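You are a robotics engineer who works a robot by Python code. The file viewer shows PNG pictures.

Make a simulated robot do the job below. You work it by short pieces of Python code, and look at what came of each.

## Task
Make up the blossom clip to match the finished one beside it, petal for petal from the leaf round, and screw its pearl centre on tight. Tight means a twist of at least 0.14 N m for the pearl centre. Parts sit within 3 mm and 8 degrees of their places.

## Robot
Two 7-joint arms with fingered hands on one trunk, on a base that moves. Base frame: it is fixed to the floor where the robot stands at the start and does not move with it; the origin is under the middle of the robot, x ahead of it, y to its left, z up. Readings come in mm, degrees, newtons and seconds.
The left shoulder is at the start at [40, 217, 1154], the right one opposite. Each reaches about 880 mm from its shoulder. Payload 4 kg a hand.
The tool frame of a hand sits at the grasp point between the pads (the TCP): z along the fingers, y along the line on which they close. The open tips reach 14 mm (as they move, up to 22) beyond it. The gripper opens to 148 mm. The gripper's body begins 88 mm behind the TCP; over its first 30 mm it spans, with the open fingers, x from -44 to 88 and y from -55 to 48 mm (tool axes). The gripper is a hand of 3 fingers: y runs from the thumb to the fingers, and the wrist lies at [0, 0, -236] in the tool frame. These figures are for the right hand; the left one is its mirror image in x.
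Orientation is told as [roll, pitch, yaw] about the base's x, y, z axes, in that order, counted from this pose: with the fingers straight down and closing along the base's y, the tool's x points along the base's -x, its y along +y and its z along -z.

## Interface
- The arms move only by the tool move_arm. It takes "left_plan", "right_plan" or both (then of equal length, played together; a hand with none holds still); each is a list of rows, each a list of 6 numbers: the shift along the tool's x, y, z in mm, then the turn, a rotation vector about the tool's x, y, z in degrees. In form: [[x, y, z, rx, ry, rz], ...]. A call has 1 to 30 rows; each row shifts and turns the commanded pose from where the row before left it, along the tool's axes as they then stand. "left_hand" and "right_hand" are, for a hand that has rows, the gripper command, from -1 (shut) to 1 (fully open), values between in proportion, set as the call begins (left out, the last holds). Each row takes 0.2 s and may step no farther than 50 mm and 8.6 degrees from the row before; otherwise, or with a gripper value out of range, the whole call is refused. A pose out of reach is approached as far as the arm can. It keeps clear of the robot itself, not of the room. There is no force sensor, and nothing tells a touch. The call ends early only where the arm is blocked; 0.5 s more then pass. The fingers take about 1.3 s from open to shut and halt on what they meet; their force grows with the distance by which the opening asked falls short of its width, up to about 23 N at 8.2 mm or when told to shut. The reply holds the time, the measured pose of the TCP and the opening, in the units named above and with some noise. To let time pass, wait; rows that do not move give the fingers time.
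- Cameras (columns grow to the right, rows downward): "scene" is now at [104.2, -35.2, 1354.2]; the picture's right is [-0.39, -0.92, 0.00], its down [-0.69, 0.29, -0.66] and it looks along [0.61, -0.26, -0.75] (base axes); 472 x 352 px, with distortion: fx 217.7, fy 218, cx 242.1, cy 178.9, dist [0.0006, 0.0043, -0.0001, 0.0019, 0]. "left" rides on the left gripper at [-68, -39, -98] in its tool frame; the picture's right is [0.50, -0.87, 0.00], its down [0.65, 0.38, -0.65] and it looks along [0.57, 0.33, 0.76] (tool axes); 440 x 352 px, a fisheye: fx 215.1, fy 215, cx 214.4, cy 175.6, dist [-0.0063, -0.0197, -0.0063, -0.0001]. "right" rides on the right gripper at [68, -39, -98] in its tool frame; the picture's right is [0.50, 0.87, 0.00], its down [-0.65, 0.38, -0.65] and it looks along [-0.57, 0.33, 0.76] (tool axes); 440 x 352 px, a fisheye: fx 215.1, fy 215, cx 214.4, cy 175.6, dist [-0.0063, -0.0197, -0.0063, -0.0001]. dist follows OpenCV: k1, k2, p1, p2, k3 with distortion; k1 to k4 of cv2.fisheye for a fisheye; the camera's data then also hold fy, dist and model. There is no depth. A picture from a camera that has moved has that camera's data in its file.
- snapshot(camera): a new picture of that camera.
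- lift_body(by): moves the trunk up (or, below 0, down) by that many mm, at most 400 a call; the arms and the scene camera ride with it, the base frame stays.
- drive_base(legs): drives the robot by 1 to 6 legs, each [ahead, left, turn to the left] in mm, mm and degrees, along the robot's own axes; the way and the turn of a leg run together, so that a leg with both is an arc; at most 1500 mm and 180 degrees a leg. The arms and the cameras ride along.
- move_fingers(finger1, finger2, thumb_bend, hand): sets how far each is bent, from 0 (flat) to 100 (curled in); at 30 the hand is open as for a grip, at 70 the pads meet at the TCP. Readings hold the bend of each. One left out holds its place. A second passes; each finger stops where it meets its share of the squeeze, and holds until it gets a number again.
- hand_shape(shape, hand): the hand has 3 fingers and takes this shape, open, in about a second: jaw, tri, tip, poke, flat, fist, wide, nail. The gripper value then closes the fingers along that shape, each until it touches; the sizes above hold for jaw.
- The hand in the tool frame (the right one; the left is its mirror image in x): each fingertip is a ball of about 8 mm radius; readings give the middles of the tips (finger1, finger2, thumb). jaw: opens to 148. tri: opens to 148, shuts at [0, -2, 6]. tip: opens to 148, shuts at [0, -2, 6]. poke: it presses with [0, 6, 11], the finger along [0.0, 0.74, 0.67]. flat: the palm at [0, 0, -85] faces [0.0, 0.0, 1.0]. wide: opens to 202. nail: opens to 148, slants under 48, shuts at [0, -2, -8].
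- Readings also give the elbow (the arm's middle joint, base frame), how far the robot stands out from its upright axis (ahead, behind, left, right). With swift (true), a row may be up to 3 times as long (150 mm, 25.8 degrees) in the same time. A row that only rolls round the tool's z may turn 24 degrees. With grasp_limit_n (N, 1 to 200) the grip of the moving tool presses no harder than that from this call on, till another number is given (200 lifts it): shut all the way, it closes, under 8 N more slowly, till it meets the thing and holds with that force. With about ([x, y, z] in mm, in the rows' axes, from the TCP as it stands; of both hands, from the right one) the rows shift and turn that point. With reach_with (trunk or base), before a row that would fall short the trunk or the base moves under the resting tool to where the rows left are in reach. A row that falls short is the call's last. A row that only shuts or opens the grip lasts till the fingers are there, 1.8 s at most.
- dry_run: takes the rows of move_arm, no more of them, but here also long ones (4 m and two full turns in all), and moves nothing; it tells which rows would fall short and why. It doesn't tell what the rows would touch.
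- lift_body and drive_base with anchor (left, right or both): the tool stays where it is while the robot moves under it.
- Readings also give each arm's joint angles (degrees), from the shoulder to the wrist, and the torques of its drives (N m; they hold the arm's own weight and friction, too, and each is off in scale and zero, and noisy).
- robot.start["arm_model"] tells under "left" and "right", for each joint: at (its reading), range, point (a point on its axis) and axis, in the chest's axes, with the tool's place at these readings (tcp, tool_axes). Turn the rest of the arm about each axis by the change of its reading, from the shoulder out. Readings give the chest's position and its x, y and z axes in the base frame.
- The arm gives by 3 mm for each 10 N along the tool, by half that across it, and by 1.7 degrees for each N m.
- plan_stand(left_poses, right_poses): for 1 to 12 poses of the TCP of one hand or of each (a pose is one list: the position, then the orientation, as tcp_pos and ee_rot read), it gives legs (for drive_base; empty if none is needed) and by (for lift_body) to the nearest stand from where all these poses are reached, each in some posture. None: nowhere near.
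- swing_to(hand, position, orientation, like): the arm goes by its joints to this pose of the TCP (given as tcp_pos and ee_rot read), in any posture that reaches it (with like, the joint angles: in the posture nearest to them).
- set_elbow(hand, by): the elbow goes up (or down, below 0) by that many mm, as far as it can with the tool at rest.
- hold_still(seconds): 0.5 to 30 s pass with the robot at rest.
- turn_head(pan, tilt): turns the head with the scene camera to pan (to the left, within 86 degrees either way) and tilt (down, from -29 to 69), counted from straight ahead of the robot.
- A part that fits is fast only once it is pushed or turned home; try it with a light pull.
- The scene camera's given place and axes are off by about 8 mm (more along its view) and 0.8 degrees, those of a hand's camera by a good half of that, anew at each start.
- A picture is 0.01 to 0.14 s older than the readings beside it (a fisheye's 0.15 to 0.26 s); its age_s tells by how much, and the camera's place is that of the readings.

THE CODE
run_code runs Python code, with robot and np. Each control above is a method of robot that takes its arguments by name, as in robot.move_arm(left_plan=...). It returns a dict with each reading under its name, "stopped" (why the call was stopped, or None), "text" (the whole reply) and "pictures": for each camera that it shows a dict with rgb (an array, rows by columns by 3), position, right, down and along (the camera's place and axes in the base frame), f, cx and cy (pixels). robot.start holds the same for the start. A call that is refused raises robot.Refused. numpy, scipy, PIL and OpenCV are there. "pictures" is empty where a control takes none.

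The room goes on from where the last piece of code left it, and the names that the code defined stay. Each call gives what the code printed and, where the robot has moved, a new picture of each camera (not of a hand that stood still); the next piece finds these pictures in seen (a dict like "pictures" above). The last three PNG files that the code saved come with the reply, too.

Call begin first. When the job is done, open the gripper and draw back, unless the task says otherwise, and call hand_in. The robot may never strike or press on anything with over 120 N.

Request:
begin()

```text
The code runs in /workdir/runs/start0.
clock: 0.0
left_tcp_pos: [491.0, 52.2, 1008.8]
left_ee_rot: [0.1, 0.0, 0.1]
left_gripper_width: 148.1
left_shape: jaw
left_bend: [30.0, 30.0, 30.0]
left_fingertips: [[-72.2, 40.6, 6.2], [71.3, 41.3, 5.1], [-1.0, -82.2, 6.2]]
left_joint angles: [103.6, 20.2, -93.0, 95.3, -112.9, 110.2, -50.8]
left_joint torques: [14.55, -2.12, 9.05, -3.39, -0.05, 0.06, -0.13]
left_elbow: [383.8, 315.4, 1236.2]
right_tcp_pos: [347.1, -332.5, 1014.5]
right_ee_rot: [0.0, 0.2, -0.1]
right_gripper_width: 147.9
right_shape: jaw
right_bend: [30.0, 30.0, 30.0]
right_fingertips: [[70.7, 41.1, 6.2], [-71.1, 40.7, 5.9], [0.3, -81.6, 6.2]]
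right_joint angles: [87.9, 69.4, -65.3, 129.5, -128.2, 137.7, 99.8]
right_joint torques: [11.3, 0.01, 4.9, -0.65, 0.16, -0.16, -0.03]
right_elbow: [191.9, -545.8, 1162.2]
trunk travel left (down, up): [-325.0, 181.0]
robot x, y, heading: [-1.9, -0.2, -0.1]
stands out: [584.0, 276.0, 374.0, 623.0]
chest position: [5.5, -2.0, 1153.8]
chest axes: [[1.0, 0.0, -0.0042], [0.0, 1.0, 0.0014], [0.0042, -0.0014, 1.0]]
head pan, tilt: [-23.0, 48.5]
at 0 s; pictures: scene, right, left
```

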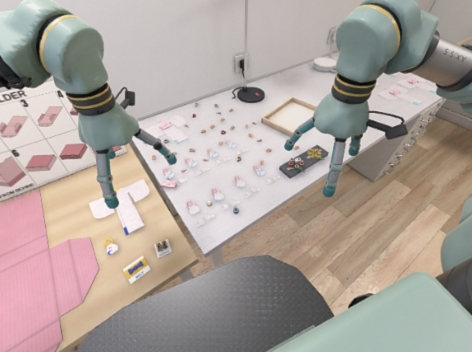

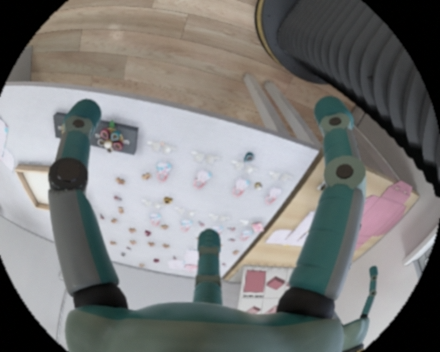

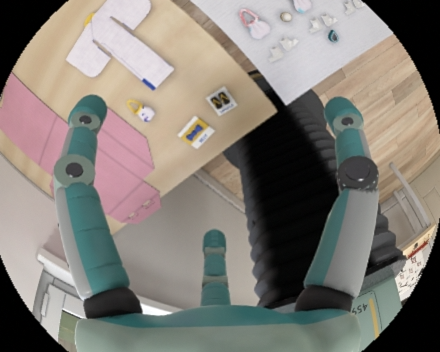

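```python
import numpy as np, cv2, os
from PIL import Image
print(robot.start.keys())
for k,v in robot.start['pictures'].items():
    print(k,{a:(b if a!='rgb' else b.shape) for a,b in v.items()})
print(robot.start['arm_model'])
def up(pic,name,box=None,s=3):
    im=pic['rgb'] if isinstance(pic,dict) else pic
    if box is not None:
        x0,y0,x1,y1=box; im=im[y0:y1,x0:x1]
    im=cv2.resize(np.ascontiguousarray(im),None,fx=s,fy=s,interpolation=cv2.INTER_CUBIC)
    Image.fromarray(im).save(name)
up(robot.start['pictures']['scene'],'a.png',(130,70,370,260),5)
up(robot.start['pictures']['right'],'b.png',(20,80,320,290),4)
```

```text
dict_keys(['stopped', 'text', 'clock', 'left_tcp_pos', 'left_ee_rot', 'left_gripper_width', 'left_shape', 'left_bend', 'left_fingertips', 'left_joint angles', 'left_joint torques', 'left_elbow', 'right_tcp_pos', 'right_ee_rot', 'right_gripper_width', 'right_shape', 'right_bend', 'right_fingertips', 'right_joint angles', 'right_joint torques', 'right_elbow', 'trunk travel left (down, up)', 'robot x, y, heading', 'stands out', 'chest position', 'chest axes', 'head pan, tilt', 'pictures', 'arm_model'])
scene {'position': array([ 104.2,  -35.2, 1354.2]), 'right': array([-3.907e-01, -9.205e-01,  4.000e-04]), 'down': array([-0.6922,  0.2935, -0.6593]), 'along': array([ 0.6068, -0.2578, -0.7519]), 'f': 217.7, 'cx': 242.1, 'cy': 178.9, 'fy': 218.0, 'dist': array([ 0.0006,  0.0043, -0.0001,  0.0019,  0.    ]), 'model': 'radial', 'age_s': 0.071, 'rgb': (352, 472, 3)}
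right {'position': array([ 279.2, -370.2, 1113.1]), 'right': array([-5.003e-01,  8.659e-01,  3.000e-04]), 'down': array([0.6544, 0.378 , 0.6549]), 'along': array([ 0.5669,  0.3278, -0.7557]), 'f': 215.1, 'cx': 214.4, 'cy': 175.6, 'fy': 215.0, 'dist': array([-0.0063, -0.0197, -0.0063, -0.0001]), 'model': 'fisheye', 'age_s': 0.235, 'rgb': (352, 440, 3)}
left {'position': array([ 558.3,   12.3, 1104.7]), 'right': array([-4.998e-01, -8.661e-01, -3.000e-04]), 'down': array([-0.655 ,  0.3777,  0.6544]), 'along': array([-0.5667,  0.3273, -0.7561]), 'f': 215.1, 'cx': 214.4, 'cy': 175.6, 'fy': 215.0, 'dist': array([-0.0063, -0.0197, -0.0063, -0.0001]), 'model': 'fisheye', 'age_s': 0.241, 'rgb': (352, 440, 3)}
{'left': {'at': [103.62, 20.24, -93.01, 95.27, -112.95, 110.2, -50.83], 'range': [[-66.0, 170.0], [-23.0, 147.0], [-147.0, 147.0], [2.0, 144.0], [-164.0, 164.0], [-164.0, 164.0], [-172.0, 172.0]], 'point': [[35.2, 148.0, 0.8], [35.2, 218.1, 0.7], [135.0, 256.1, 25.2], [378.4, 316.4, 83.6], [430.0, 238.4, 91.5], [479.6, 56.2, 93.8], [480.0, 56.1, 38.8]], 'axis': [[0.0, -1.0, 0.0014], [-0.2395, 0.0013, 0.9709], [-0.911, -0.3462, -0.2242], [0.2215, 0.0479, -0.974], [-0.2628, 0.9648, -0.0124], [0.5426, 0.6726, 0.5031], [-0.0075, 0.0017, 1.0]], 'slides': [False, False, False, False, False, False, False], 'tcp': [481.4, 55.8, -141.9], 'tool_axes': [[-1.0, -0.0009, -0.0075], [-0.0009, 1.0, -0.0017], [0.0075, -0.0017, -1.0]]}, 'right': {'at': [87.87, 69.43, -65.35, 129.52, -128.17, 137.7, 99.83], 'range': [[-66.0, 170.0], [-23.0, 147.0], [-147.0, 147.0], [2.0, 144.0], [-164.0, 164.0], [-164.0, 164.0], [-172.0, 172.0]], 'point': [[35.2, -144.8, 1.2], [35.2, -215.0, 1.3], [73.7, -317.6, 0.1], [189.4, -547.3, 9.2], [253.5, -488.0, 43.6], [337.2, -328.9, 101.4], [337.6, -329.0, 46.4]],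 'axis': [[0.0, -1.0, 0.0014], [-0.033, -0.0014, -0.9995], [0.3512, -0.9362, -0.0103], [-0.3603, -0.1453, 0.9215], [0.4432, 0.8425, 0.3061], [-0.1443, 0.8523, -0.5028], [0.0073, -0.0019, -1.0]], 'slides': [False, False, False, False, False, False, False], 'tcp': [339.0, -329.3, -134.3], 'tool_axes': [[-1.0, 0.0, -0.0073], [0.0, 1.0, -0.0019], [0.0073, -0.0019, -1.0]]}}
at 0 s; pictures: a.png, b.png
```

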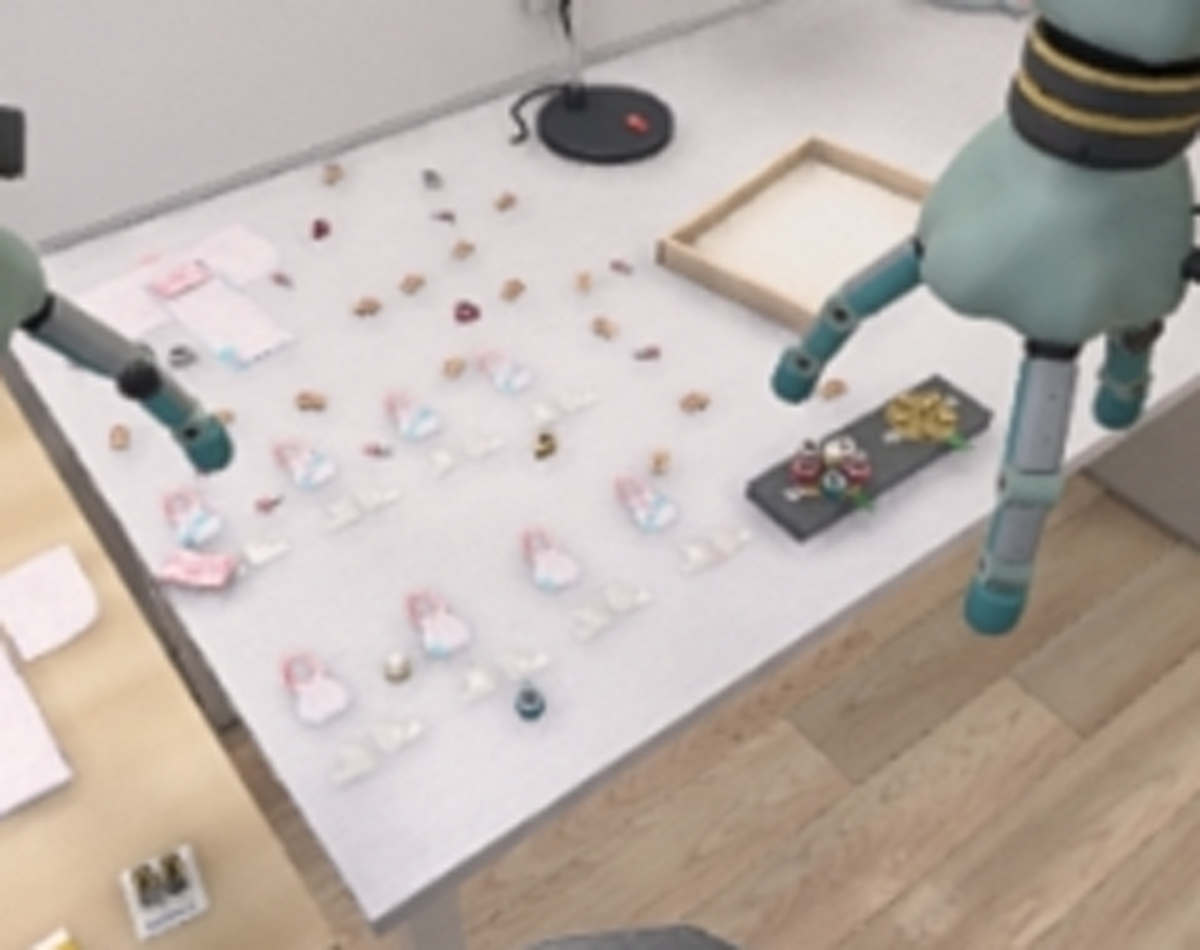

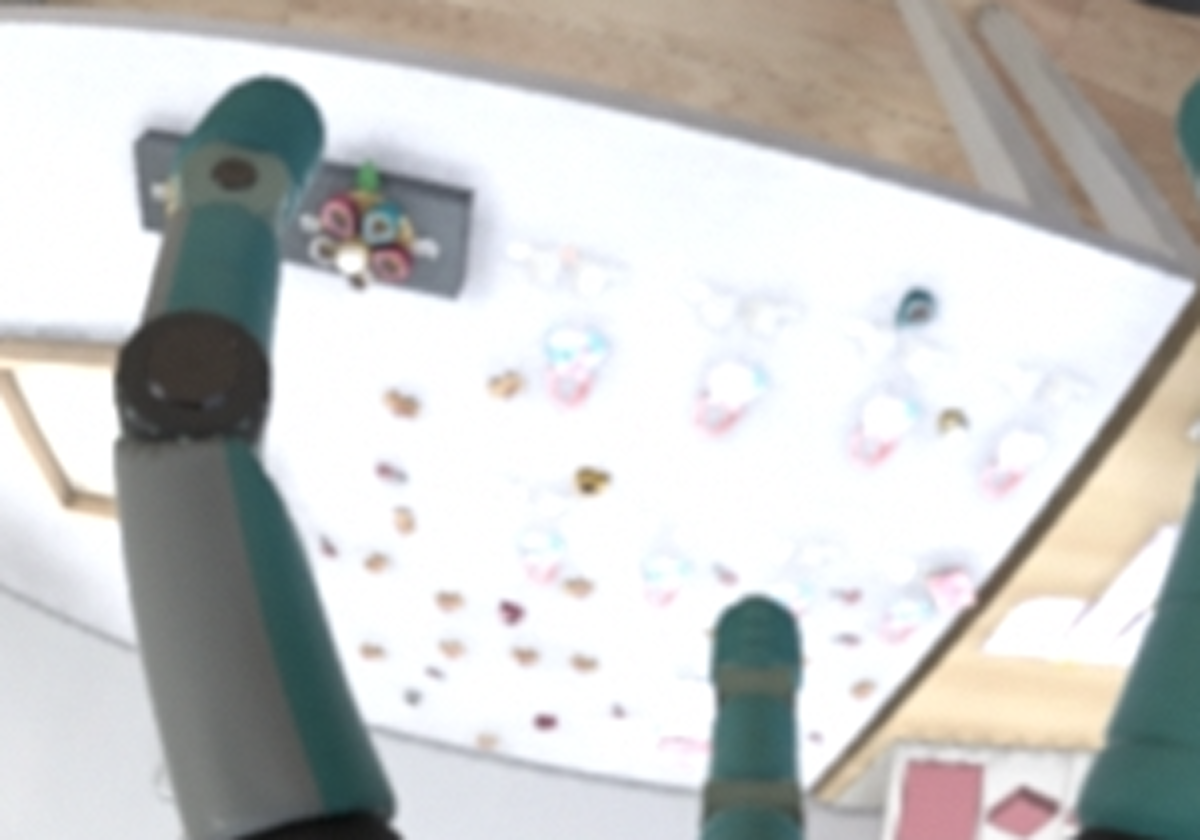

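```python
from scipy.spatial.transform import Rotation as Rot
R0=np.diag([-1.,1,-1])
def rpy2R(r): return Rot.from_euler('xyz',r,degrees=True).as_matrix()@R0
def R2rpy(R): return Rot.from_matrix(R@R0).as_euler('xyz',degrees=True)
def camK(p): return np.array([[p['f'],0,p['cx']],[0,p.get('fy',p['f']),p['cy']],[0,0,1.]])
def camR(p): return np.stack([p['right'],p['down'],p['along']],1)
def ray(p,uv):
    uv=np.array(uv,float).reshape(-1,1,2)
    if p['model']=='fisheye': n=cv2.fisheye.undistortPoints(uv,camK(p),np.array(p['dist'],float))
    else: n=cv2.undistortPoints(uv,camK(p),np.array(p['dist'],float))
    n=n.reshape(-1,2); d=np.c_[n,np.ones(len(n))]@camR(p).T
    d/=np.linalg.norm(d,axis=1)[:,None]
    return d if len(d)>1 else d[0]
def proj(p,X):
    X=np.array(X,float); sh=X.shape; X=X.reshape(-1,3)
    c=(X-p['position'])@camR(p)
    d=p['dist']
    if p['model']=='fisheye':
        r=np.hypot(c[:,0],c[:,1]); th=np.arctan2(r,c[:,2])
        td=th*(1+d[0]*th**2+d[1]*th**4+d[2]*th**6+d[3]*th**8)
        x=c[:,0]/np.maximum(r,1e-9)*td; y=c[:,1]/np.maximum(r,1e-9)*td
    else:
        a=c[:,0]/c[:,2]; b=c[:,1]/c[:,2]; r2=a*a+b*b
        k=1+d[0]*r2+d[1]*r2**2+d[4]*r2**3
        x=a*k+2*d[2]*a*b+d[3]*(r2+2*a*a); y=b*k+d[2]*(r2+2*b*b)+2*d[3]*a*b
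    return np.stack([x*p['f']+p['cx'],y*p.get('fy',p['f'])+p['cy']],1).reshape(sh[:-1]+(2,))
def onz(p,uv,z):
    d=ray(p,uv); return p['position']+d*((z-p['position'][2])/d[...,2:3])
def tri(obs):
    A=np.zeros((3,3));b=np.zeros(3)
    for p,uv in obs:
        d=ray(p,uv); M=np.eye(3)-np.outer(d,d); A+=M; b+=M@p['position']
    X=np.linalg.solve(A,b)
    return X,[np.round(proj(p,X)-np.array(uv),1) for p,uv in obs]
np.set_printoptions(precision=2,suppress=True,linewidth=160)
S=robot.start['pictures']
def U(u,v,x0,y0,s): return ((u+.5)/s-.5+x0,(v+.5)/s-.5+y0)
for n,a,b in [('teal',(529,703),(915,305)),('yellow',(544,445),(591,481)),('corner',(375,920),(1195,285)),('purple',(466,312),(511,611)),('pearl',(398,665),(952,420)),('padcorner',(800,530),(472,190)),('finished pearl',(838,450),(350,262))]:
    print(n,tri([(S['scene'],U(*a,130,70,5)),(S['right'],U(*b,20,80,4))]))
```

```text
teal (array([ 478.2 , -171.35,  738.68]), [array([0.4, 0.9]), array([-0.5,  1.4])])
yellow (array([ 699.33, -272.47,  740.84]), [array([0.2, 1.3]), array([-0.9,  1.7])])
corner (array([380.26, -34.36, 732.89]), [array([0.2, 0.4]), array([-0.2,  0.6])])
purple (array([ 893.81, -273.59,  736.66]), [array([-0. ,  1.5]), array([-1.1,  1.6])])
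pearl (array([539.27, -99.85, 738.41]), [array([0.5, 1.5]), array([-0.8,  2. ])])
padcorner (array([ 522.87, -405.98,  756.79]), [array([0.9, 2. ]), array([-1.3,  3.9])])
finished pearl (array([ 556.42, -447.73,  797.35]), [array([0.2, 1. ]), array([-0.9,  1.8])])
at 0 s; pictures: none, as the robot has not moved
```

```python
def topview(p,xr,yr,z,res=1.0,grid=50,name=None,interp=cv2.INTER_CUBIC):
    # image: up = +x, left = +y
    xs=np.arange(xr[1],xr[0],-res); ys=np.arange(yr[1],yr[0],-res)
    X,Y=np.meshgrid(xs,ys,indexing='ij')
    uv=proj(p,np.stack([X,Y,np.full_like(X,z)],-1)).astype(np.float32)
    im=cv2.remap(np.ascontiguousarray(p['rgb']),uv[...,0],uv[...,1],interp)
    if grid:
        for x in np.arange(np.ceil(xr[0]/grid)*grid,xr[1],grid):
            r=int(round((xr[1]-x)/res)); cv2.line(im,(0,r),(12,r),(255,0,0),1); cv2.putText(im,'%d'%x,(14,r+4),0,0.4,(255,0,0),1)
            for y in np.arange(np.ceil(yr[0]/grid)*grid,yr[1],grid):
                c=int(round((yr[1]-y)/res)); cv2.circle(im,(c,r),1,(0,0,255),-1)
        for y in np.arange(np.ceil(yr[0]/grid)*grid,yr[1],grid):
            c=int(round((yr[1]-y)/res)); cv2.line(im,(c,0),(c,12),(255,0,0),1); cv2.putText(im,'%d'%y,(c-14,24),0,0.4,(255,0,0),1)
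    if name: Image.fromarray(im).save(name)
    return im
topview(S['scene'],(300,1200),(-900,150),735,1.0,100,'a.png');
```

```text
at 0 s; pictures: a.png
```

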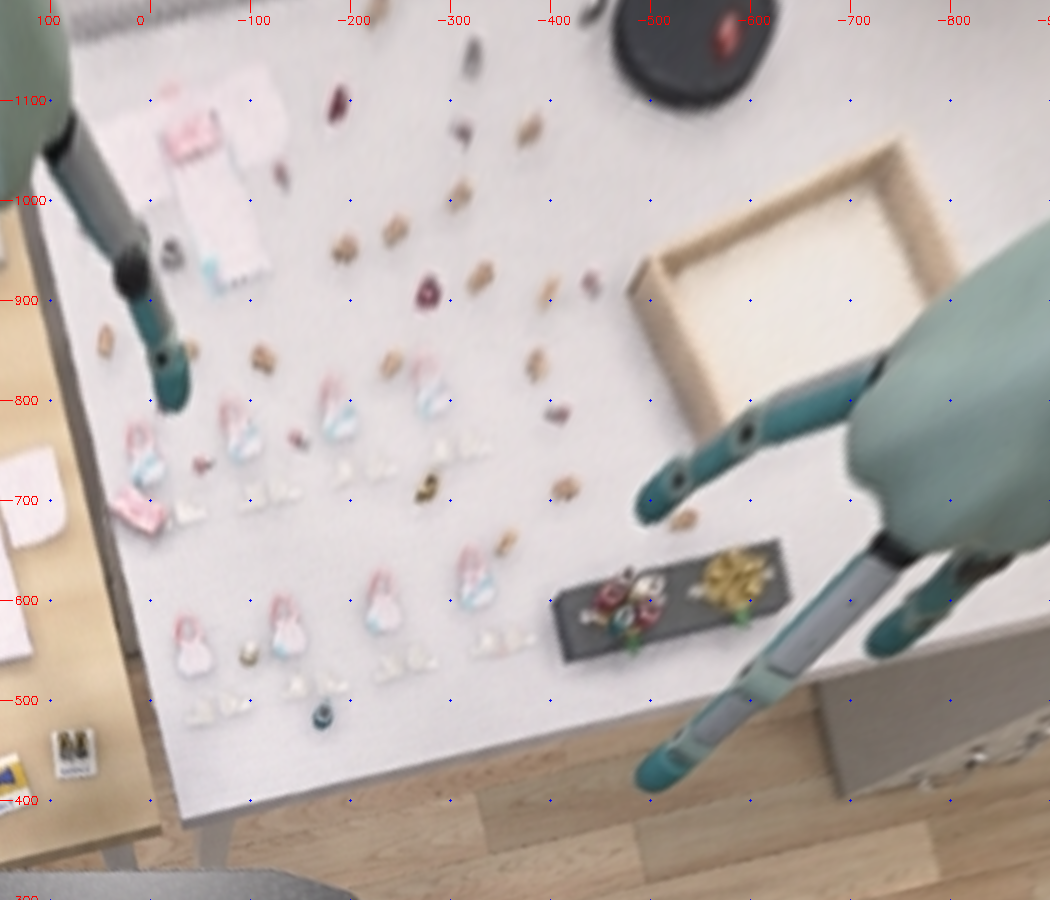

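```python
import time, pickle
last=dict(robot.start)
def upd(r):
    global last
    last={**last,**r}
    if r.get('stopped'): print('STOPPED:',r['stopped'])
    return r
def pose(h): return np.array(last[h+'_tcp_pos'],float), rpy2R(last[h+'_ee_rot'])
def rows_to(p0,Ra,p1,Rb,step=40,astep=8):
    rv=Rot.from_matrix(Ra.T@Rb).as_rotvec(degrees=True)
    n=max(1,int(np.ceil(np.linalg.norm(p1-p0)/step)),int(np.ceil(np.linalg.norm(rv)/astep)))
    rows=[];R=Ra
    for i in range(n):
        rows.append(list(map(float,np.r_[R.T@((p1-p0)/n),rv/n])))
        R=R@Rot.from_rotvec(rv/n,degrees=True).as_matrix()
    return rows
def goto(h,p=None,R=None,step=40,astep=8,grip=None,quiet=False,**kw):
    p0,Ra=pose(h)
    p=p0 if p is None else np.array(p,float)
    if R is None: R=Ra
    R=np.array(R,float)
    if R.shape==(3,): R=rpy2R(R)
    rows=rows_to(p0,Ra,p,R,step,astep)
    while rows:
        a={h+'_plan':rows[:30]}; rows=rows[30:]
        if grip is not None: a[h+'_hand']=grip
        r=upd(robot.move_arm(**a,**kw))
        if r.get('stopped'): break
    if not quiet: print(h,last[h+'_tcp_pos'],last[h+'_ee_rot'],'w',last[h+'_gripper_width'],'t',last['clock'])
    return r
def snap(c):
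    r=robot.snapshot(camera=c); upd(r); return r['pictures'][c]
r=goto('right',[540,-500,900],[0,0,0])
print(r['text'])
r=robot.snapshot(camera='right'); print(r['text'], r.keys())
```

```text
right [541.2, -497.7, 903.4] [0.1, -0.3, 0.0] w 147.9 t 3.0
clock: 3.0
left_tcp_pos: [491.2, 52.3, 1008.4]
left_ee_rot: [0.1, 0.1, 0.0]
left_gripper_width: 148.1
left_shape: jaw
left_bend: [30.0, 30.0, 30.0]
left_fingertips: [[-72.2, 40.6, 6.2], [71.3, 41.3, 5.1], [-1.0, -82.2, 6.2]]
left_joint angles: [103.6, 20.3, -93.0, 95.4, -112.9, 110.2, -50.8]
left_joint torques: [14.66, -2.19, 9.22, -4.49, -0.02, 0.16, -0.22]
left_elbow: [379.7, 312.3, 1236.1]
right_tcp_pos: [541.2, -497.7, 903.4]
right_ee_rot: [0.1, -0.3, 0.0]
right_gripper_width: 147.9
right_shape: jaw
right_bend: [30.0, 30.0, 30.0]
right_fingertips: [[70.7, 41.1, 6.2], [-71.1, 40.7, 5.9], [0.3, -81.6, 6.2]]
right_joint angles: [80.6, 58.1, -75.4, 68.3, -135.2, 114.8, 61.1]
right_joint torques: [16.97, 2.42, 5.41, 1.59, 0.09, -0.07, 0.0]
right_elbow: [255.0, -510.5, 1128.5]
right joints allow a turn about the tool's z of: [120.0, -240.0]
trunk travel left (down, up): [-325.0, 181.0]
robot x, y, heading: [-1.9, -0.2, -0.1]
stands out: [624.0, 276.0, 374.0, 589.0]
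chest position: [5.8, -1.7, 1154.6]
chest axes: [[1.0, 0.0, -0.0048], [0.0, 1.0, 0.0016], [0.0048, -0.0016, 1.0]]
head pan, tilt: [-23.0, 48.5]
taken dict_keys(['stopped', 'text', 'taken', 'pictures'])
at 3 s; pictures: scene, right
```

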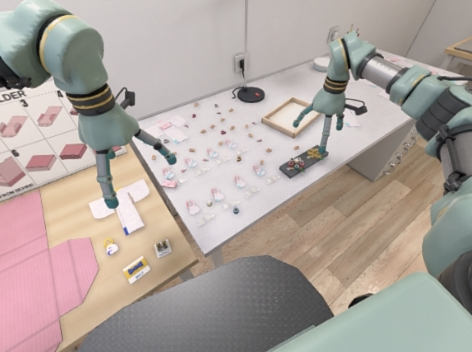

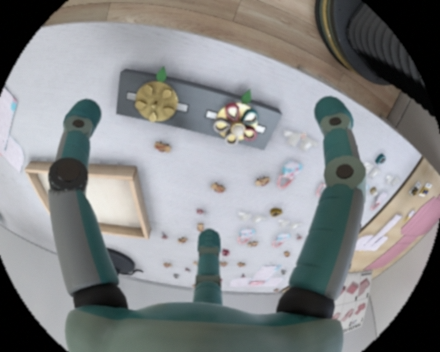

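```python
P1=snap('right'); up(P1,'a.png',(105,55,295,165),6)
r=goto('right',[560,-490,840],[0,0,0])
P2=snap('right'); up(P2,'b.png',(70,40,330,200),5)
```

```text
right [558.8, -489.9, 840.0] [-0.2, 0.0, 0.1] w 147.9 t 4.0
at 4 s; pictures: scene, right, a.png, b.png
```

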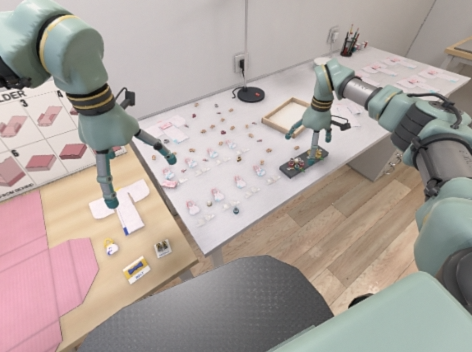

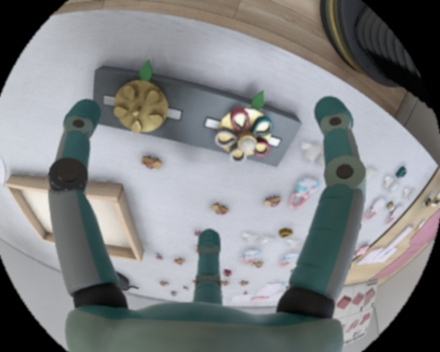

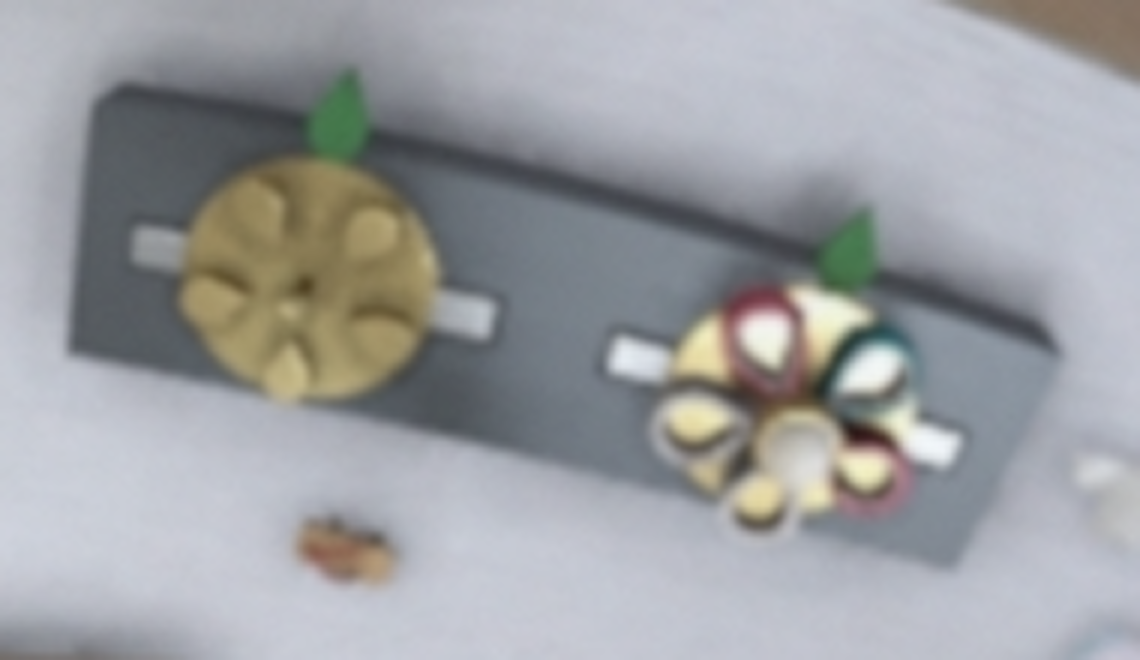

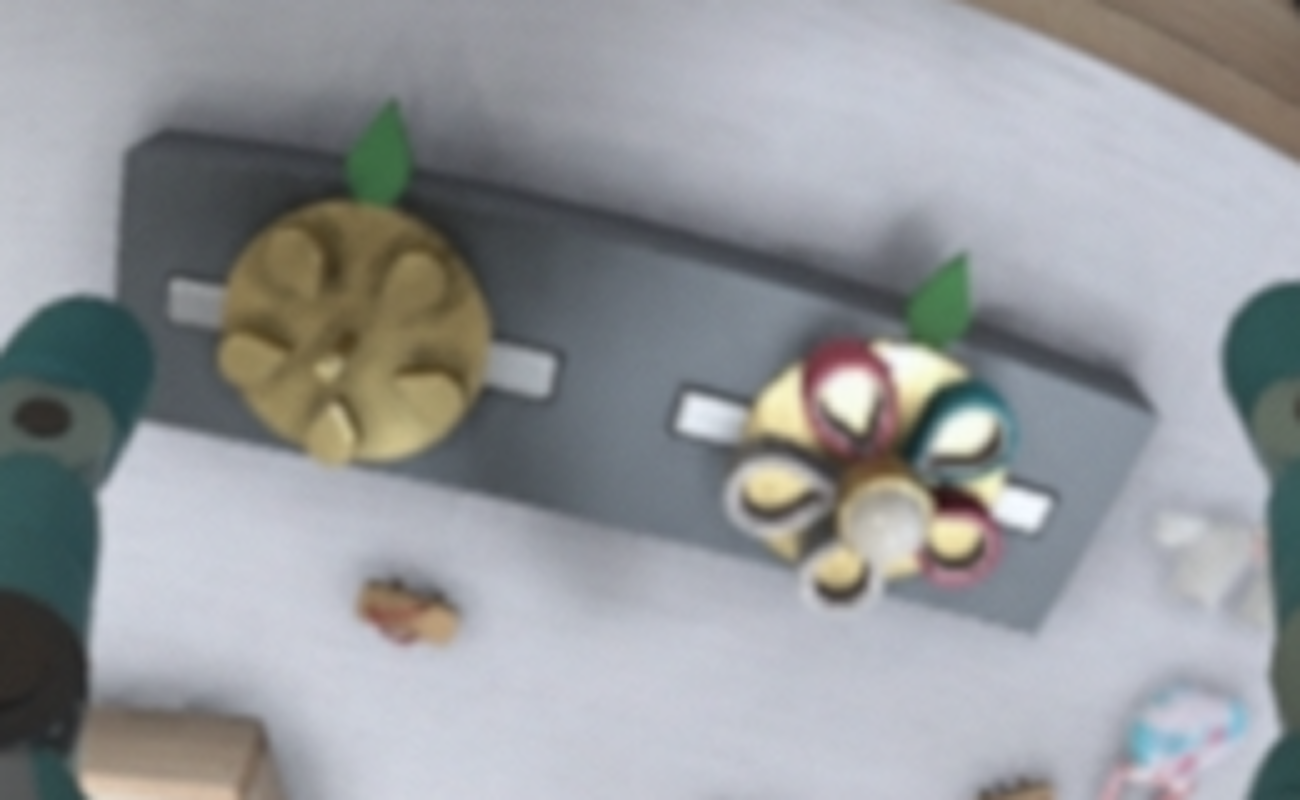

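```python
DB=[]
def shot(h,n=3,tag=''):
    ps=[snap(h) for i in range(n)]
    p=dict(ps[-1])
    p['rgb']=np.clip(np.mean([q['rgb'].astype(float) for q in ps],0)+.5,0,255).astype(np.uint8)
    for k in ['position','right','down','along']: p[k]=np.mean([q[k] for q in ps],0)
    p['tag']=tag; p['cam']=h; p['id']=len(DB)
    if h!='scene': p['tcp']=pose(h); p['tips']=last[h+'_fingertips']
    DB.append(p); return p
t=time.time(); a=[snap('right') for i in range(4)]; print(time.time()-t)
for q in a: print(q['position'],q['along'],q['age_s'])
print(np.std([q['rgb'].astype(float) for q in a],0).mean())
r=goto('right',[620,-420,830],[0,0,0])
P=shot('right',4); up(P,'a.png',(90,0,330,150),5)
topview(P,(500,620),(-520,-390),780,0.125,10,'b.png');
```

```text
4.3275697231292725
[ 491.1 -527.5  937.3] [ 0.56  0.32 -0.76] 0.26
[ 491.1 -527.5  937.3] [ 0.56  0.32 -0.76] 0.26
[ 491.1 -527.5  937.3] [ 0.56  0.32 -0.76] 0.26
[ 491.1 -527.5  937.3] [ 0.56  0.32 -0.76] 0.26
3.5599324948136655
right [620.3, -420.2, 828.5] [-0.1, 0.0, 0.1] w 147.9 t 5.4
at 5 s; pictures: scene, right, a.png, b.png
```

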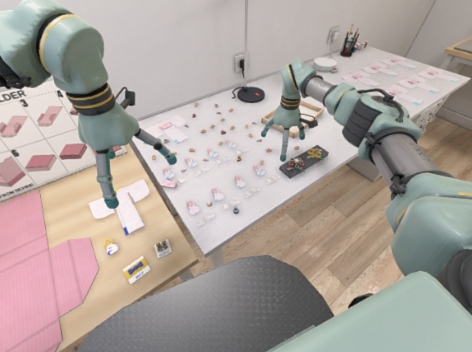

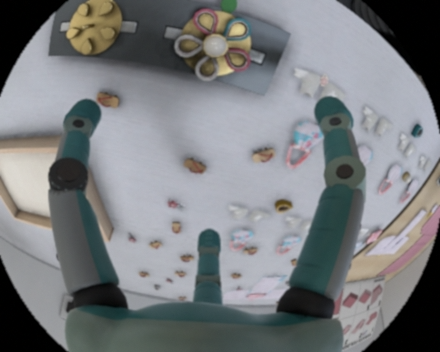

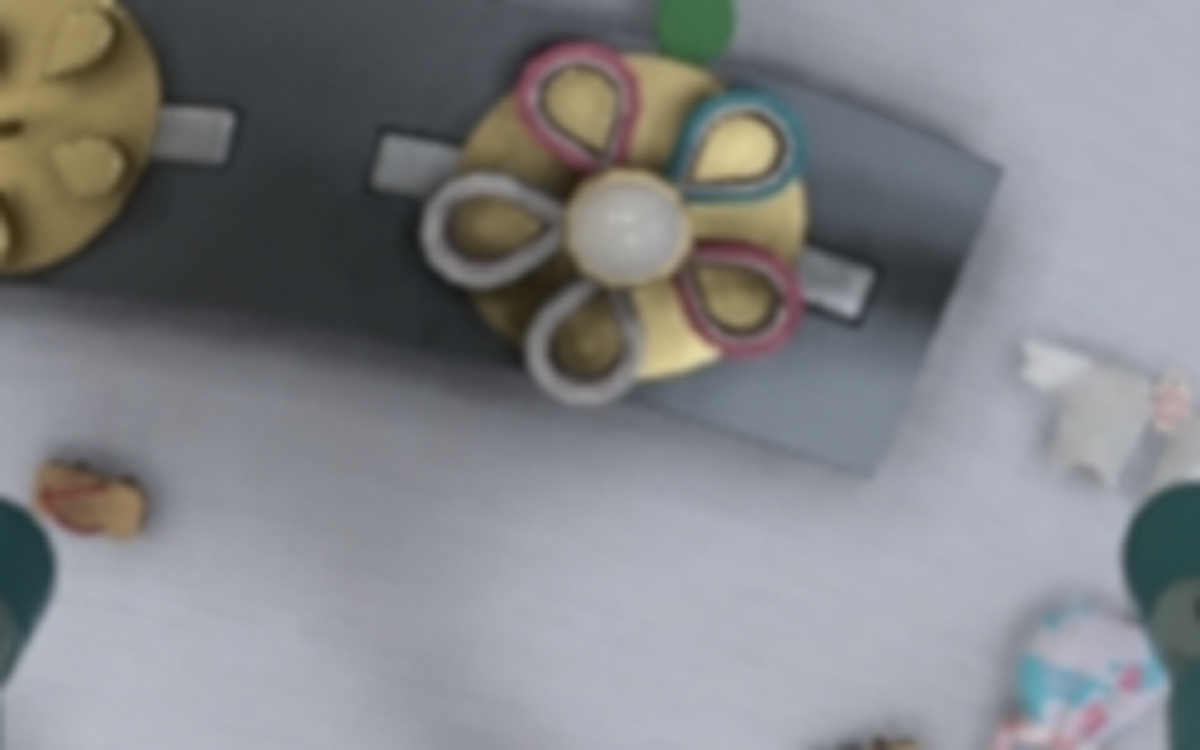

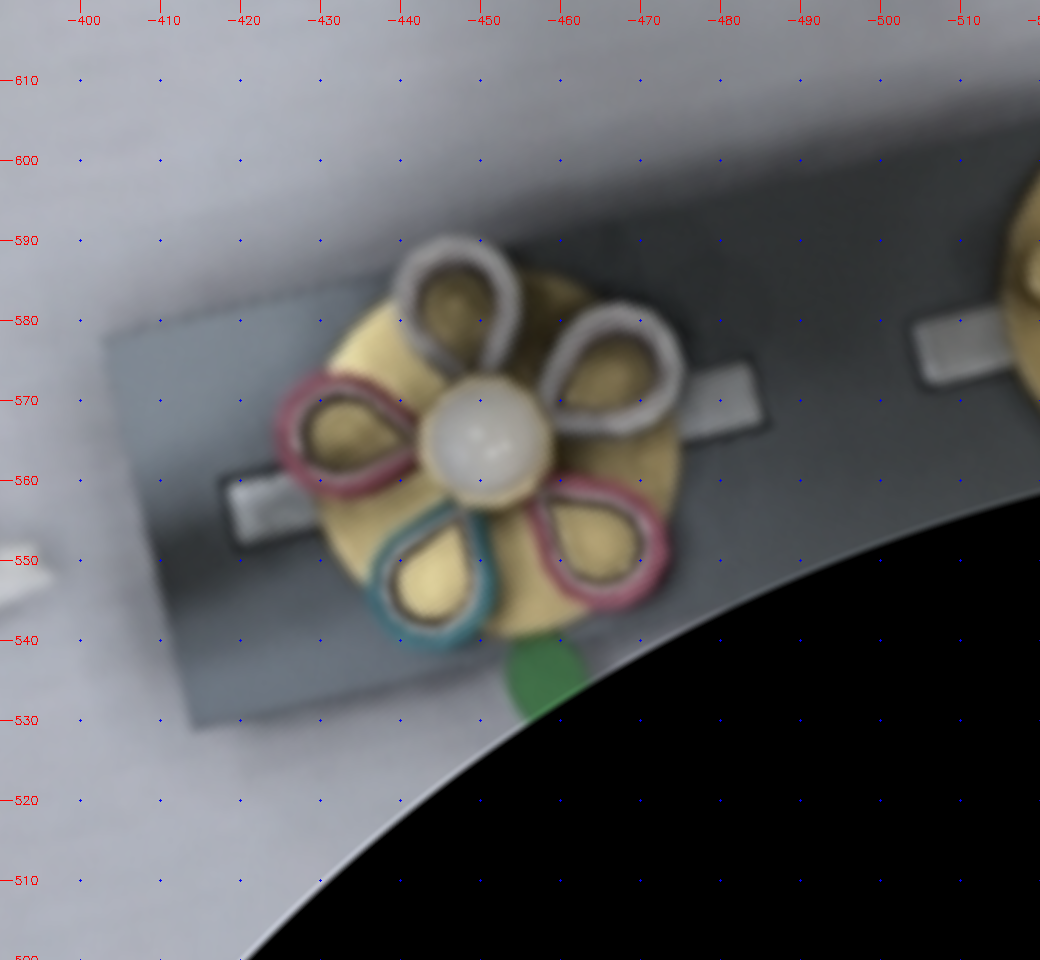

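```python
CAM0={'right':np.array([68,-39,-98.]),'left':np.array([-68,-39,-98.])}
def handpts(h):
    s=1 if h=='right' else -1
    pts=[np.array(t,float) for t in last[h+'_fingertips']]
    return pts+[np.array([s*68,-39,-98.]),np.array([s*88,-55,-88.]),np.array([s*88,48,-88.]),np.array([-s*44,-55,-88.]),np.array([-s*44,48,-88.])]
def lowest(h,p,R): return min((p+R@q)[2] for q in handpts(h))-9
def viewpose(h,X,rpy,dist,uv=(214,130)):
    # tool pose so that X is seen at pixel uv at distance dist
    R=rpy2R(rpy); p0=S[h]; tcpR=rpy2R(robot.start[h+'_ee_rot'])
    d=tcpR.T@ray(p0,uv)
    return np.array(X,float)-R@(CAM0[h]+d*dist),R
def dry(h,p,R):
    p0,Ra=pose(h); rv=Rot.from_matrix(Ra.T@R).as_rotvec(degrees=True)
    r=robot.dry_run(**{h+'_plan':[list(map(float,np.r_[Ra.T@(p-p0),rv]))]}); return r
C=np.array([577,-500,770.])
views=[]
for rpy in [(0,0,0),(0,0,-45),(0,0,-90),(0,0,-135),(0,0,45),(0,0,90),(20,0,0),(-20,0,0),(0,20,0),(0,-20,0)]:
    p,R=viewpose('right',C,rpy,170)
    r=dry('right',p,R)
    print(rpy,p,lowest('right',p,R),r['text'][:200].replace('\n',' | '))
print(r.keys())
```

```text
(0, 0, 0) [ 573.61 -501.8   820.79] 805.5894798786994 every row is in reach | right fingertips at the last pose, as now bent (base frame): [[502.0, -461.0, 815.0], [644.0, -461.0, 815.0], [573.0, -584.0, 815.0]]
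(0, 0, -45) [ 573.33 -498.87  820.79] 805.5894798786994 every row is in reach | right fingertips at the last pose, as now bent (base frame): [[551.0, -420.0, 815.0], [652.0, -521.0, 815.0], [514.0, -557.0, 815.0]]
(0, 0, -90) [ 575.2  -496.61  820.79] 805.5894798786994 every row is in reach | right fingertips at the last pose, as now bent (base frame): [[615.0, -426.0, 815.0], [615.0, -568.0, 815.0], [492.0, -497.0, 815.0]]
(0, 0, -135) [ 578.13 -496.33  820.79] 805.5894798786994 right hand would fall short: row 1 (row 1: joint 5, 7 at its end (1 is at the shoulder); short by 4.0 mm and 7.0 degrees; another posture of the arm reaches the last pose; with reach_with the robot lo
(0, 0, 45) [ 575.87 -503.67  820.79] 805.5894798786994 every row is in reach | right fingertips at the last pose, as now bent (base frame): [[496.0, -525.0, 815.0], [596.0, -425.0, 815.0], [633.0, -562.0, 815.0]]
(0, 0, 90) [ 578.8  -503.39  820.79] 805.5894798786994 every row is in reach | right fingertips at the last pose, as now bent (base frame): [[537.0, -575.0, 815.0], [537.0, -433.0, 815.0], [660.0, -504.0, 815.0]]
(20, 0, 0) [ 573.61 -519.06  817.11] 774.3764433660292 right hand would fall short: row 1 (row 1: the arm is stretched; short by 32.0 mm and 6.0 degrees; no clear posture reaches the last pose from here; it does with the base 100.0 mm ahead and 0.0 to the
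(-20, 0, 0) [ 573.61 -484.32  818.34] 789.4584954613026 every row is in reach | right fingertips at the last pose, as now bent (base frame): [[502.0, -448.0, 799.0], [644.0, -448.0, 799.0], [573.0, -564.0, 841.0]]
(0, 20, 0) [ 591.18 -501.8   818.89] 780.0256673585427 right hand would fall short: row 1 (row 1: the arm is stretched; short by 58.0 mm and 14.0 degrees; no clear posture reaches the last pose from here; it does with the base 71.0 mm ahead and -71.0 to t
(0, -20, 0) [ 556.44 -501.8   816.57] 777.5585945175046 every row is in reach | right fingertips at the last pose, as now bent (base frame): [[491.0, -461.0, 787.0], [624.0, -461.0, 835.0], [557.0, -584.0, 811.0]]
dict_keys(['stopped', 'text', 'every row is in reach', 'right fingertips at the last pose, as now bent (base frame)', 'pictures'])
at 5 s; pictures: scene
```

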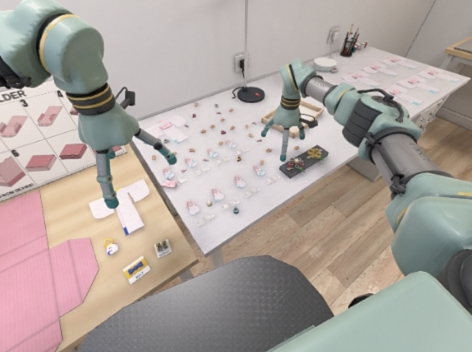

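```python
def settle(t=0.5): return upd(robot.hold_still(seconds=t))
def meanpose(h,n=4):
    ps=[];rs=[]
    for i in range(n):
        settle(0.5); p,R=pose(h); ps.append(p); rs.append(R)
    Rm=Rot.from_matrix(np.array(rs)).mean().as_matrix()
    return np.mean(ps,0),Rm,np.std(ps,0)
def sheet(ims,name,cols=3,s=1):
    ims=[cv2.resize(np.ascontiguousarray(i),None,fx=s,fy=s,interpolation=cv2.INTER_CUBIC) for i in ims]
    H=max(i.shape[0] for i in ims);W=max(i.shape[1] for i in ims)
    rows=int(np.ceil(len(ims)/cols)); o=np.zeros((rows*H,cols*W,3),np.uint8)
    for k,i in enumerate(ims): o[k//cols*H:k//cols*H+i.shape[0],k%cols*W:k%cols*W+i.shape[1]]=i
    Image.fromarray(o).save(name)
cal=[]
for rpy,uv in [((0,0,0),(214,130)),((0,0,-45),(214,130)),((0,0,-95),(214,130)),((-15,0,-45),(214,100)),((-20,0,0),(214,130)),((0,-20,0),(214,100)),((0,0,45),(214,130)),((0,0,95),(214,130)),((0,-18,45),(214,170))]:
    dist=175
    while True:
        p,R=viewpose('right',C,rpy,dist,uv)
        if lowest('right',p,R)>812: break
        dist+=3
    goto('right',p,R)
    m=meanpose('right',3)
    P=shot('right',3,'cal'); P['mp']=m; cal.append(P)
    print(P['id'],m[2],m[1].T@(P['position']-m[0]),m[1].T@P['along']*100)
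sheet([q['rgb'] for q in cal],'a.png')
```

```text
right [569.3, -503.6, 829.5] [0.3, 0.1, 0.1] w 147.9 t 7.3
1 [0.   0.   0.05] [ 68.87 -37.49 -96.91] [-56.69  32.68  75.62]
right [571.1, -498.2, 826.3] [0.1, -0.1, -45.2] w 147.9 t 10.4
2 [0.05 0.   0.05] [ 71.68 -39.06 -97.63] [-56.74  32.79  75.53]
right [572.4, -491.6, 827.2] [0.0, 0.1, -95.0] w 147.9 t 13.8
3 [0.   0.05 0.05] [ 67.42 -39.89 -98.89] [-56.64  32.74  75.62]
right [599.1, -492.1, 837.9] [-12.9, -0.7, -52.4] w 147.9 t 17.4
4 [0.   0.05 0.  ] [ 68.86 -38.84 -98.87] [-56.58  32.55  75.75]
right [561.5, -480.6, 841.8] [-20.3, 0.1, 0.3] w 147.9 t 21.0
5 [0. 0. 0.] [ 67.27 -37.27 -97.92] [-56.43  32.5   75.89]
right [555.1, -494.1, 852.6] [-0.1, -20.2, -0.2] w 147.9 t 24.0
6 [0.05 0.08 0.  ] [ 68.51 -38.83 -99.06] [-56.6   32.51  75.76]
right [575.6, -508.0, 829.3] [0.1, 0.2, 45.0] w 147.9 t 27.5
7 [0.08 0.05 0.  ] [ 68.81 -39.06 -97.98] [-56.59  32.7   75.69]
right [581.2, -507.7, 828.0] [0.1, 0.0, 95.3] w 147.9 t 31.0
8 [0.05 0.05 0.05] [ 67.37 -40.03 -96.85] [-56.56  32.69  75.72]
right [531.2, -611.5, 850.2] [-0.3, -18.2, 45.1] w 147.9 t 34.4
9 [0.08 0.08 0.  ] [ 68.62 -39.6  -98.34] [-56.61  32.67  75.68]
at 36 s; pictures: scene, right, a.png
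```

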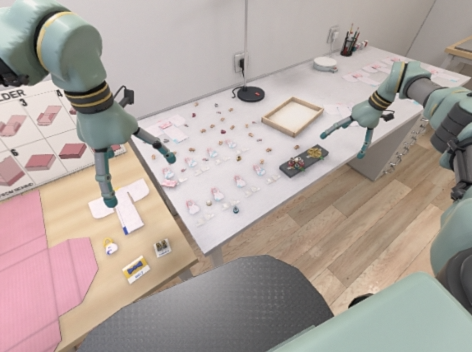

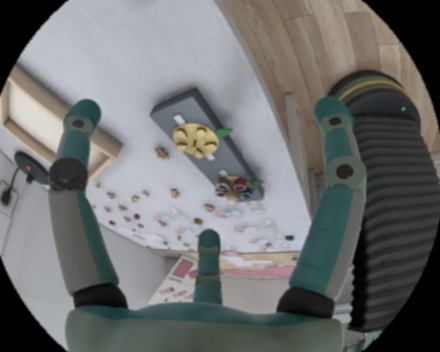

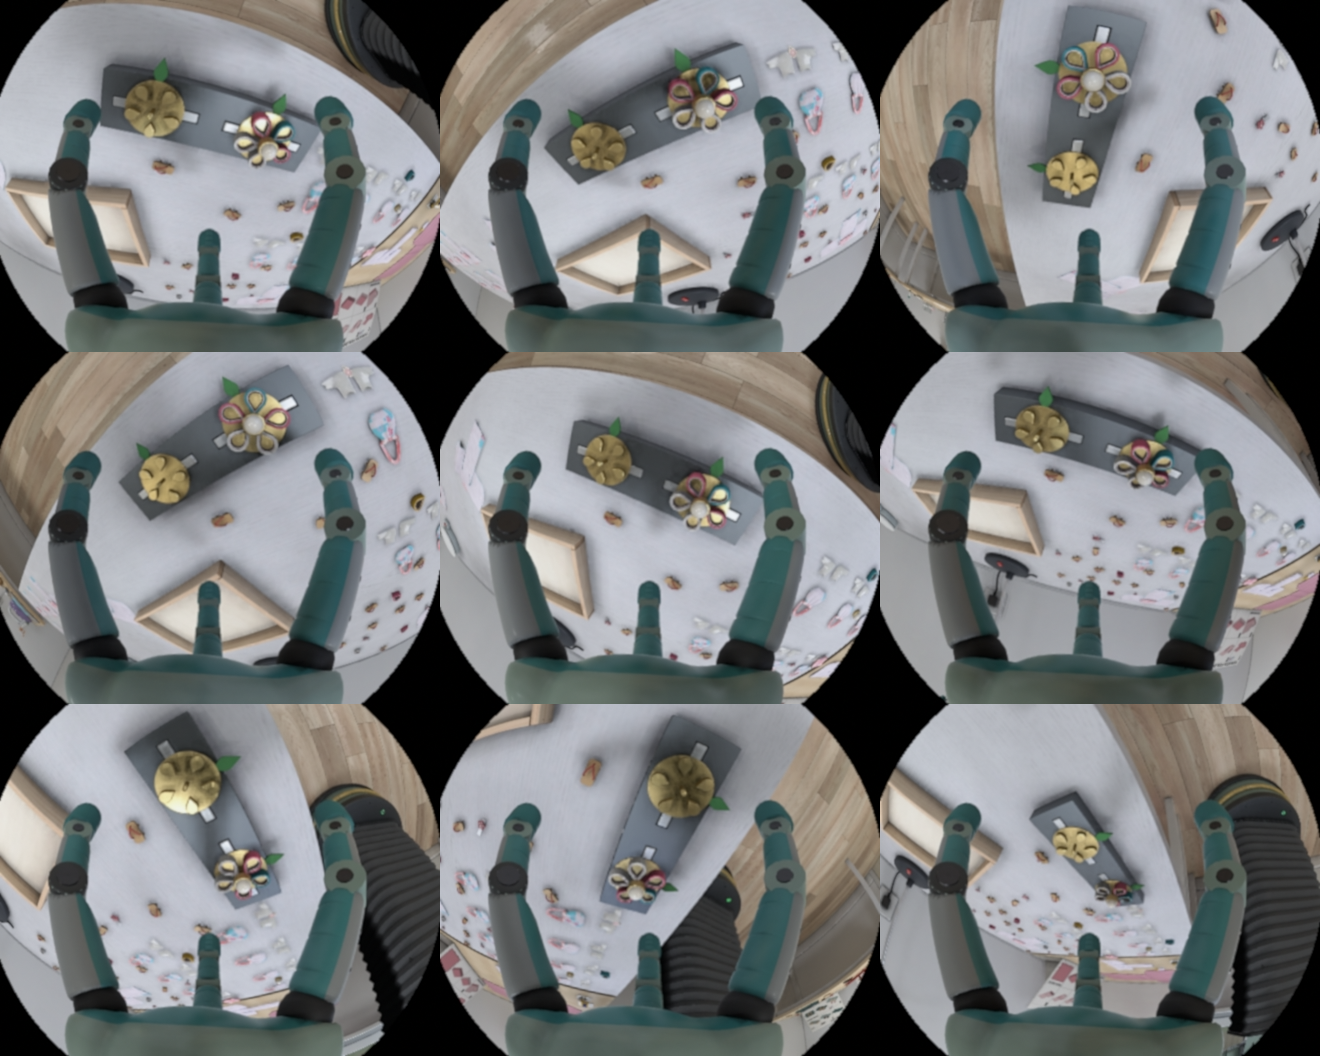

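```python
ims=[topview(q,(510,650),(-610,-390),757,0.4,20) for q in cal]
sheet(ims[:6],'a.png',2); sheet(ims[6:]+[topview(DB[0],(510,650),(-610,-390),757,0.4,20)],'b.png',2)
```

```text
at 36 s; pictures: a.png, b.png
```

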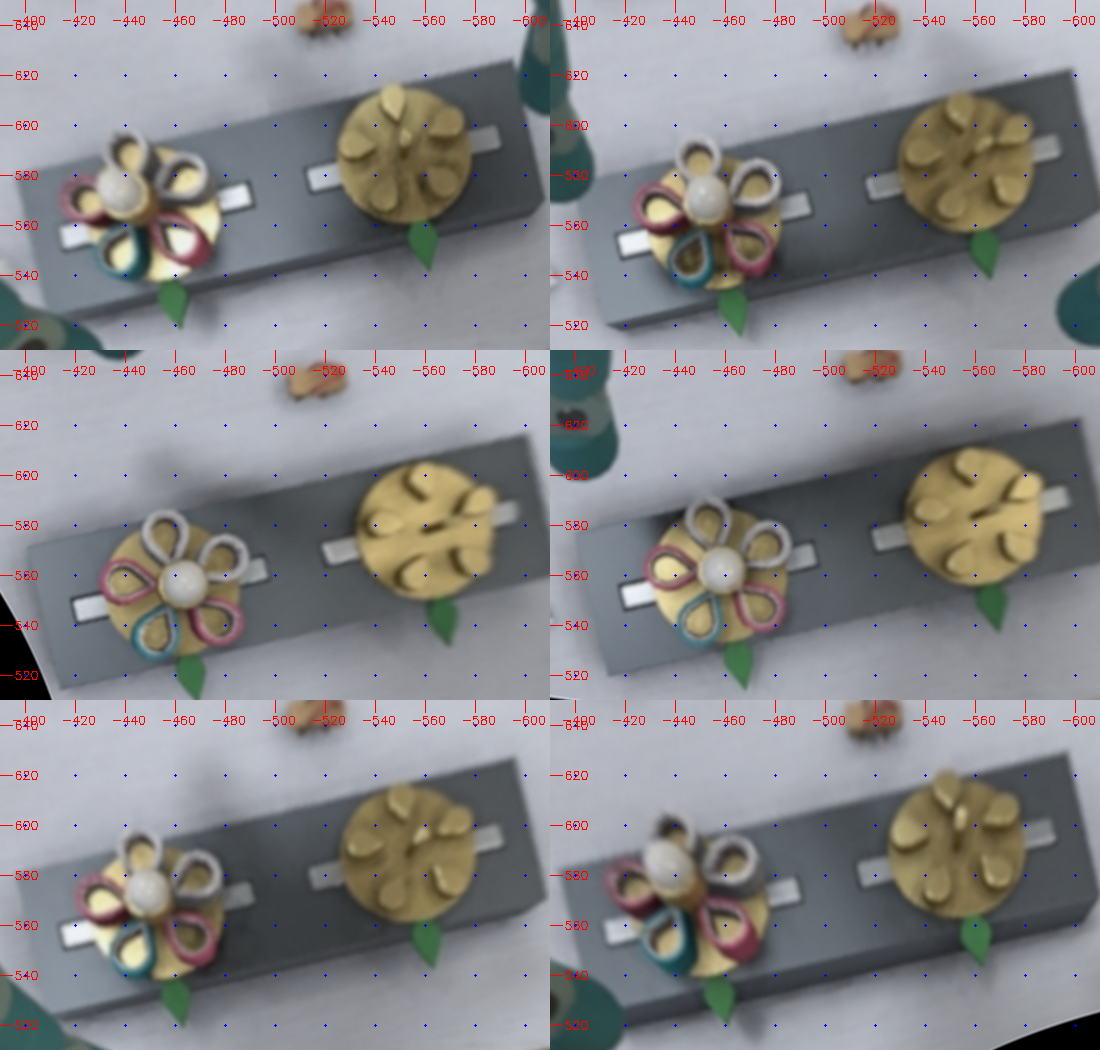

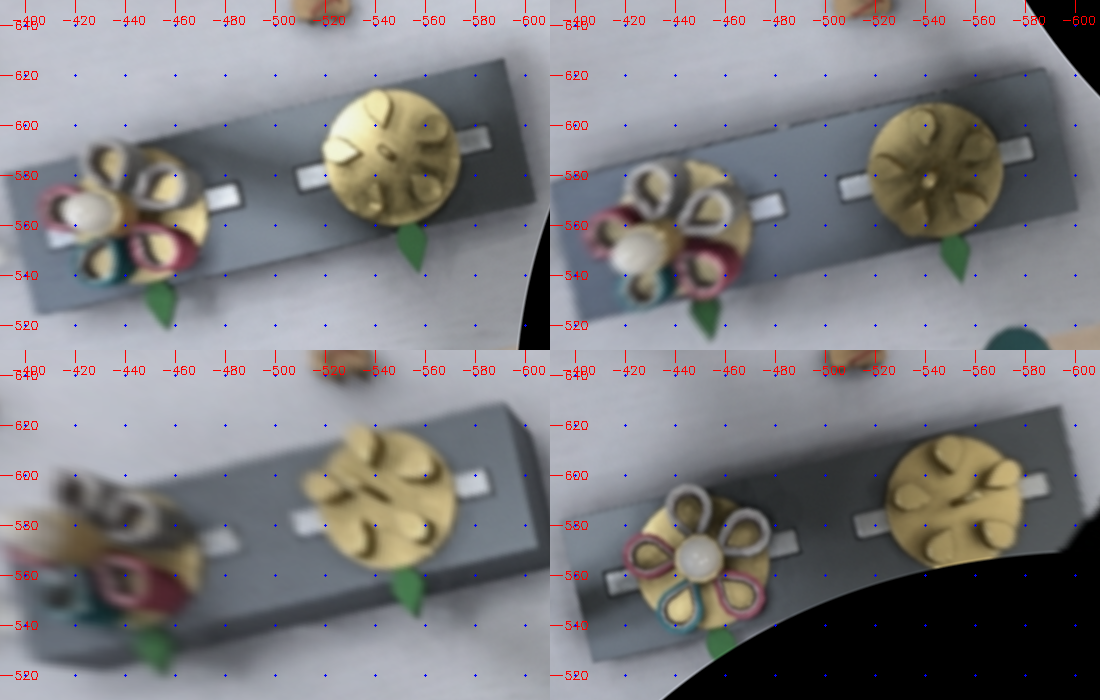

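```python
from scipy.optimize import least_squares
from scipy import ndimage as ndi
CORR={'right':np.zeros(6),'left':np.zeros(6),'scene':np.zeros(6)}
def corr(p,c=None):
    if c is None: c=CORR[p['cam']]
    q=dict(p); R=camR(p); U_,_,V_=np.linalg.svd(R); R=U_@V_
    q['position']=p['position']+R@c[:3]; R2=R@Rot.from_rotvec(c[3:6],degrees=True).as_matrix()
    q['right'],q['down'],q['along']=R2.T
    return q
V=cal+[DB[0]]
pk={'lA':[(430,270),(441,279),(450,296),(450,282),(434,268),(432,266),(419,272),(413,282),(418,268),None],
    'lB':[(181,328),(191,336),None,(196,339),(184,326),(177,325),(168,330),(162,340),(166,327),None],
    'c1':[(512,60),(523,69),(527,84),(531,68),(515,58),(517,52),(503,59),(495,68),(503,53),(510,56)],
    'b2':[(310,180),(319,188),(326,203),(326,190),(312,179),(310,175),(299,181),(291,190),(294,175),(306,177)],
    'b3':[(250,195),(259,204),(266,220),(265,206),(252,195),(248,191),(240,195),(234,204),(238,190),(248,192)]}
obs=[];names=list(pk)
for j,n in enumerate(names):
    for q,a in zip(V,pk[n]):
        if a: obs.append((q,j,proj(q,[650-.4*a[1],-390-.4*a[0],757])))
def BA(obs,nf,c0=np.zeros(6),prior=(5,5,5,.5,.5,.5),sig=0.4):
    X0=[tri([(corr(q,c0),uv) for q,j,uv in obs if j==k])[0] for k in range(nf)]
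    def f(x):
        X=x[6:].reshape(-1,3); cs={}
        r=[]
        for q,j,uv in obs:
            if q['id'] not in cs: cs[q['id']]=corr(q,x[:6])
            r.append((proj(cs[q['id']],X[j])-uv)/sig)
        return np.r_[np.concatenate(r),x[:6]/prior]
    s=least_squares(f,np.r_[c0,np.ravel(X0)],loss='soft_l1')
    cov=np.linalg.inv(s.jac.T@s.jac)
    return s.x[:6],s.x[6:].reshape(-1,3),s.fun[:-6].reshape(-1,2)*sig,np.sqrt(np.diag(cov))
c,X,res,sd=BA(obs,len(names))
print(c,sd[:6]);print(X);print(np.sqrt((res**2).mean()))
for q in V: print(q['id'],np.array([r for r,o in zip(res,obs) if o[0] is q]).mean(0))
CORR['right']=c
ims=[topview(corr(q),(510,650),(-610,-390),X[2,2],0.4,20) for q in V]
sheet(ims[:6],'a.png',2); sheet(ims[6:],'b.png',2)
```

```text
[ 3.06 -1.66 -7.76  0.04  0.57  0.17] [0.88 0.74 0.64 0.18 0.22 0.22]
[[ 534.73 -562.06  758.6 ]
 [ 510.9  -460.24  759.12]
 [ 621.96 -595.92  756.57]
 [ 571.74 -512.62  757.87]
 [ 565.52 -488.4   757.55]]
0.6657363120723625
1 [-0.65 -0.25]
2 [-0.49  0.31]
3 [ 1.5  -1.22]
4 [1.17 0.02]
5 [-0.09 -0.19]
6 [-0.53  0.06]
7 [-0.03  0.  ]
8 [-0.05  1.  ]
9 [0.38 0.02]
0 [ 0.28 -0.18]
at 36 s; pictures: a.png, b.png
```

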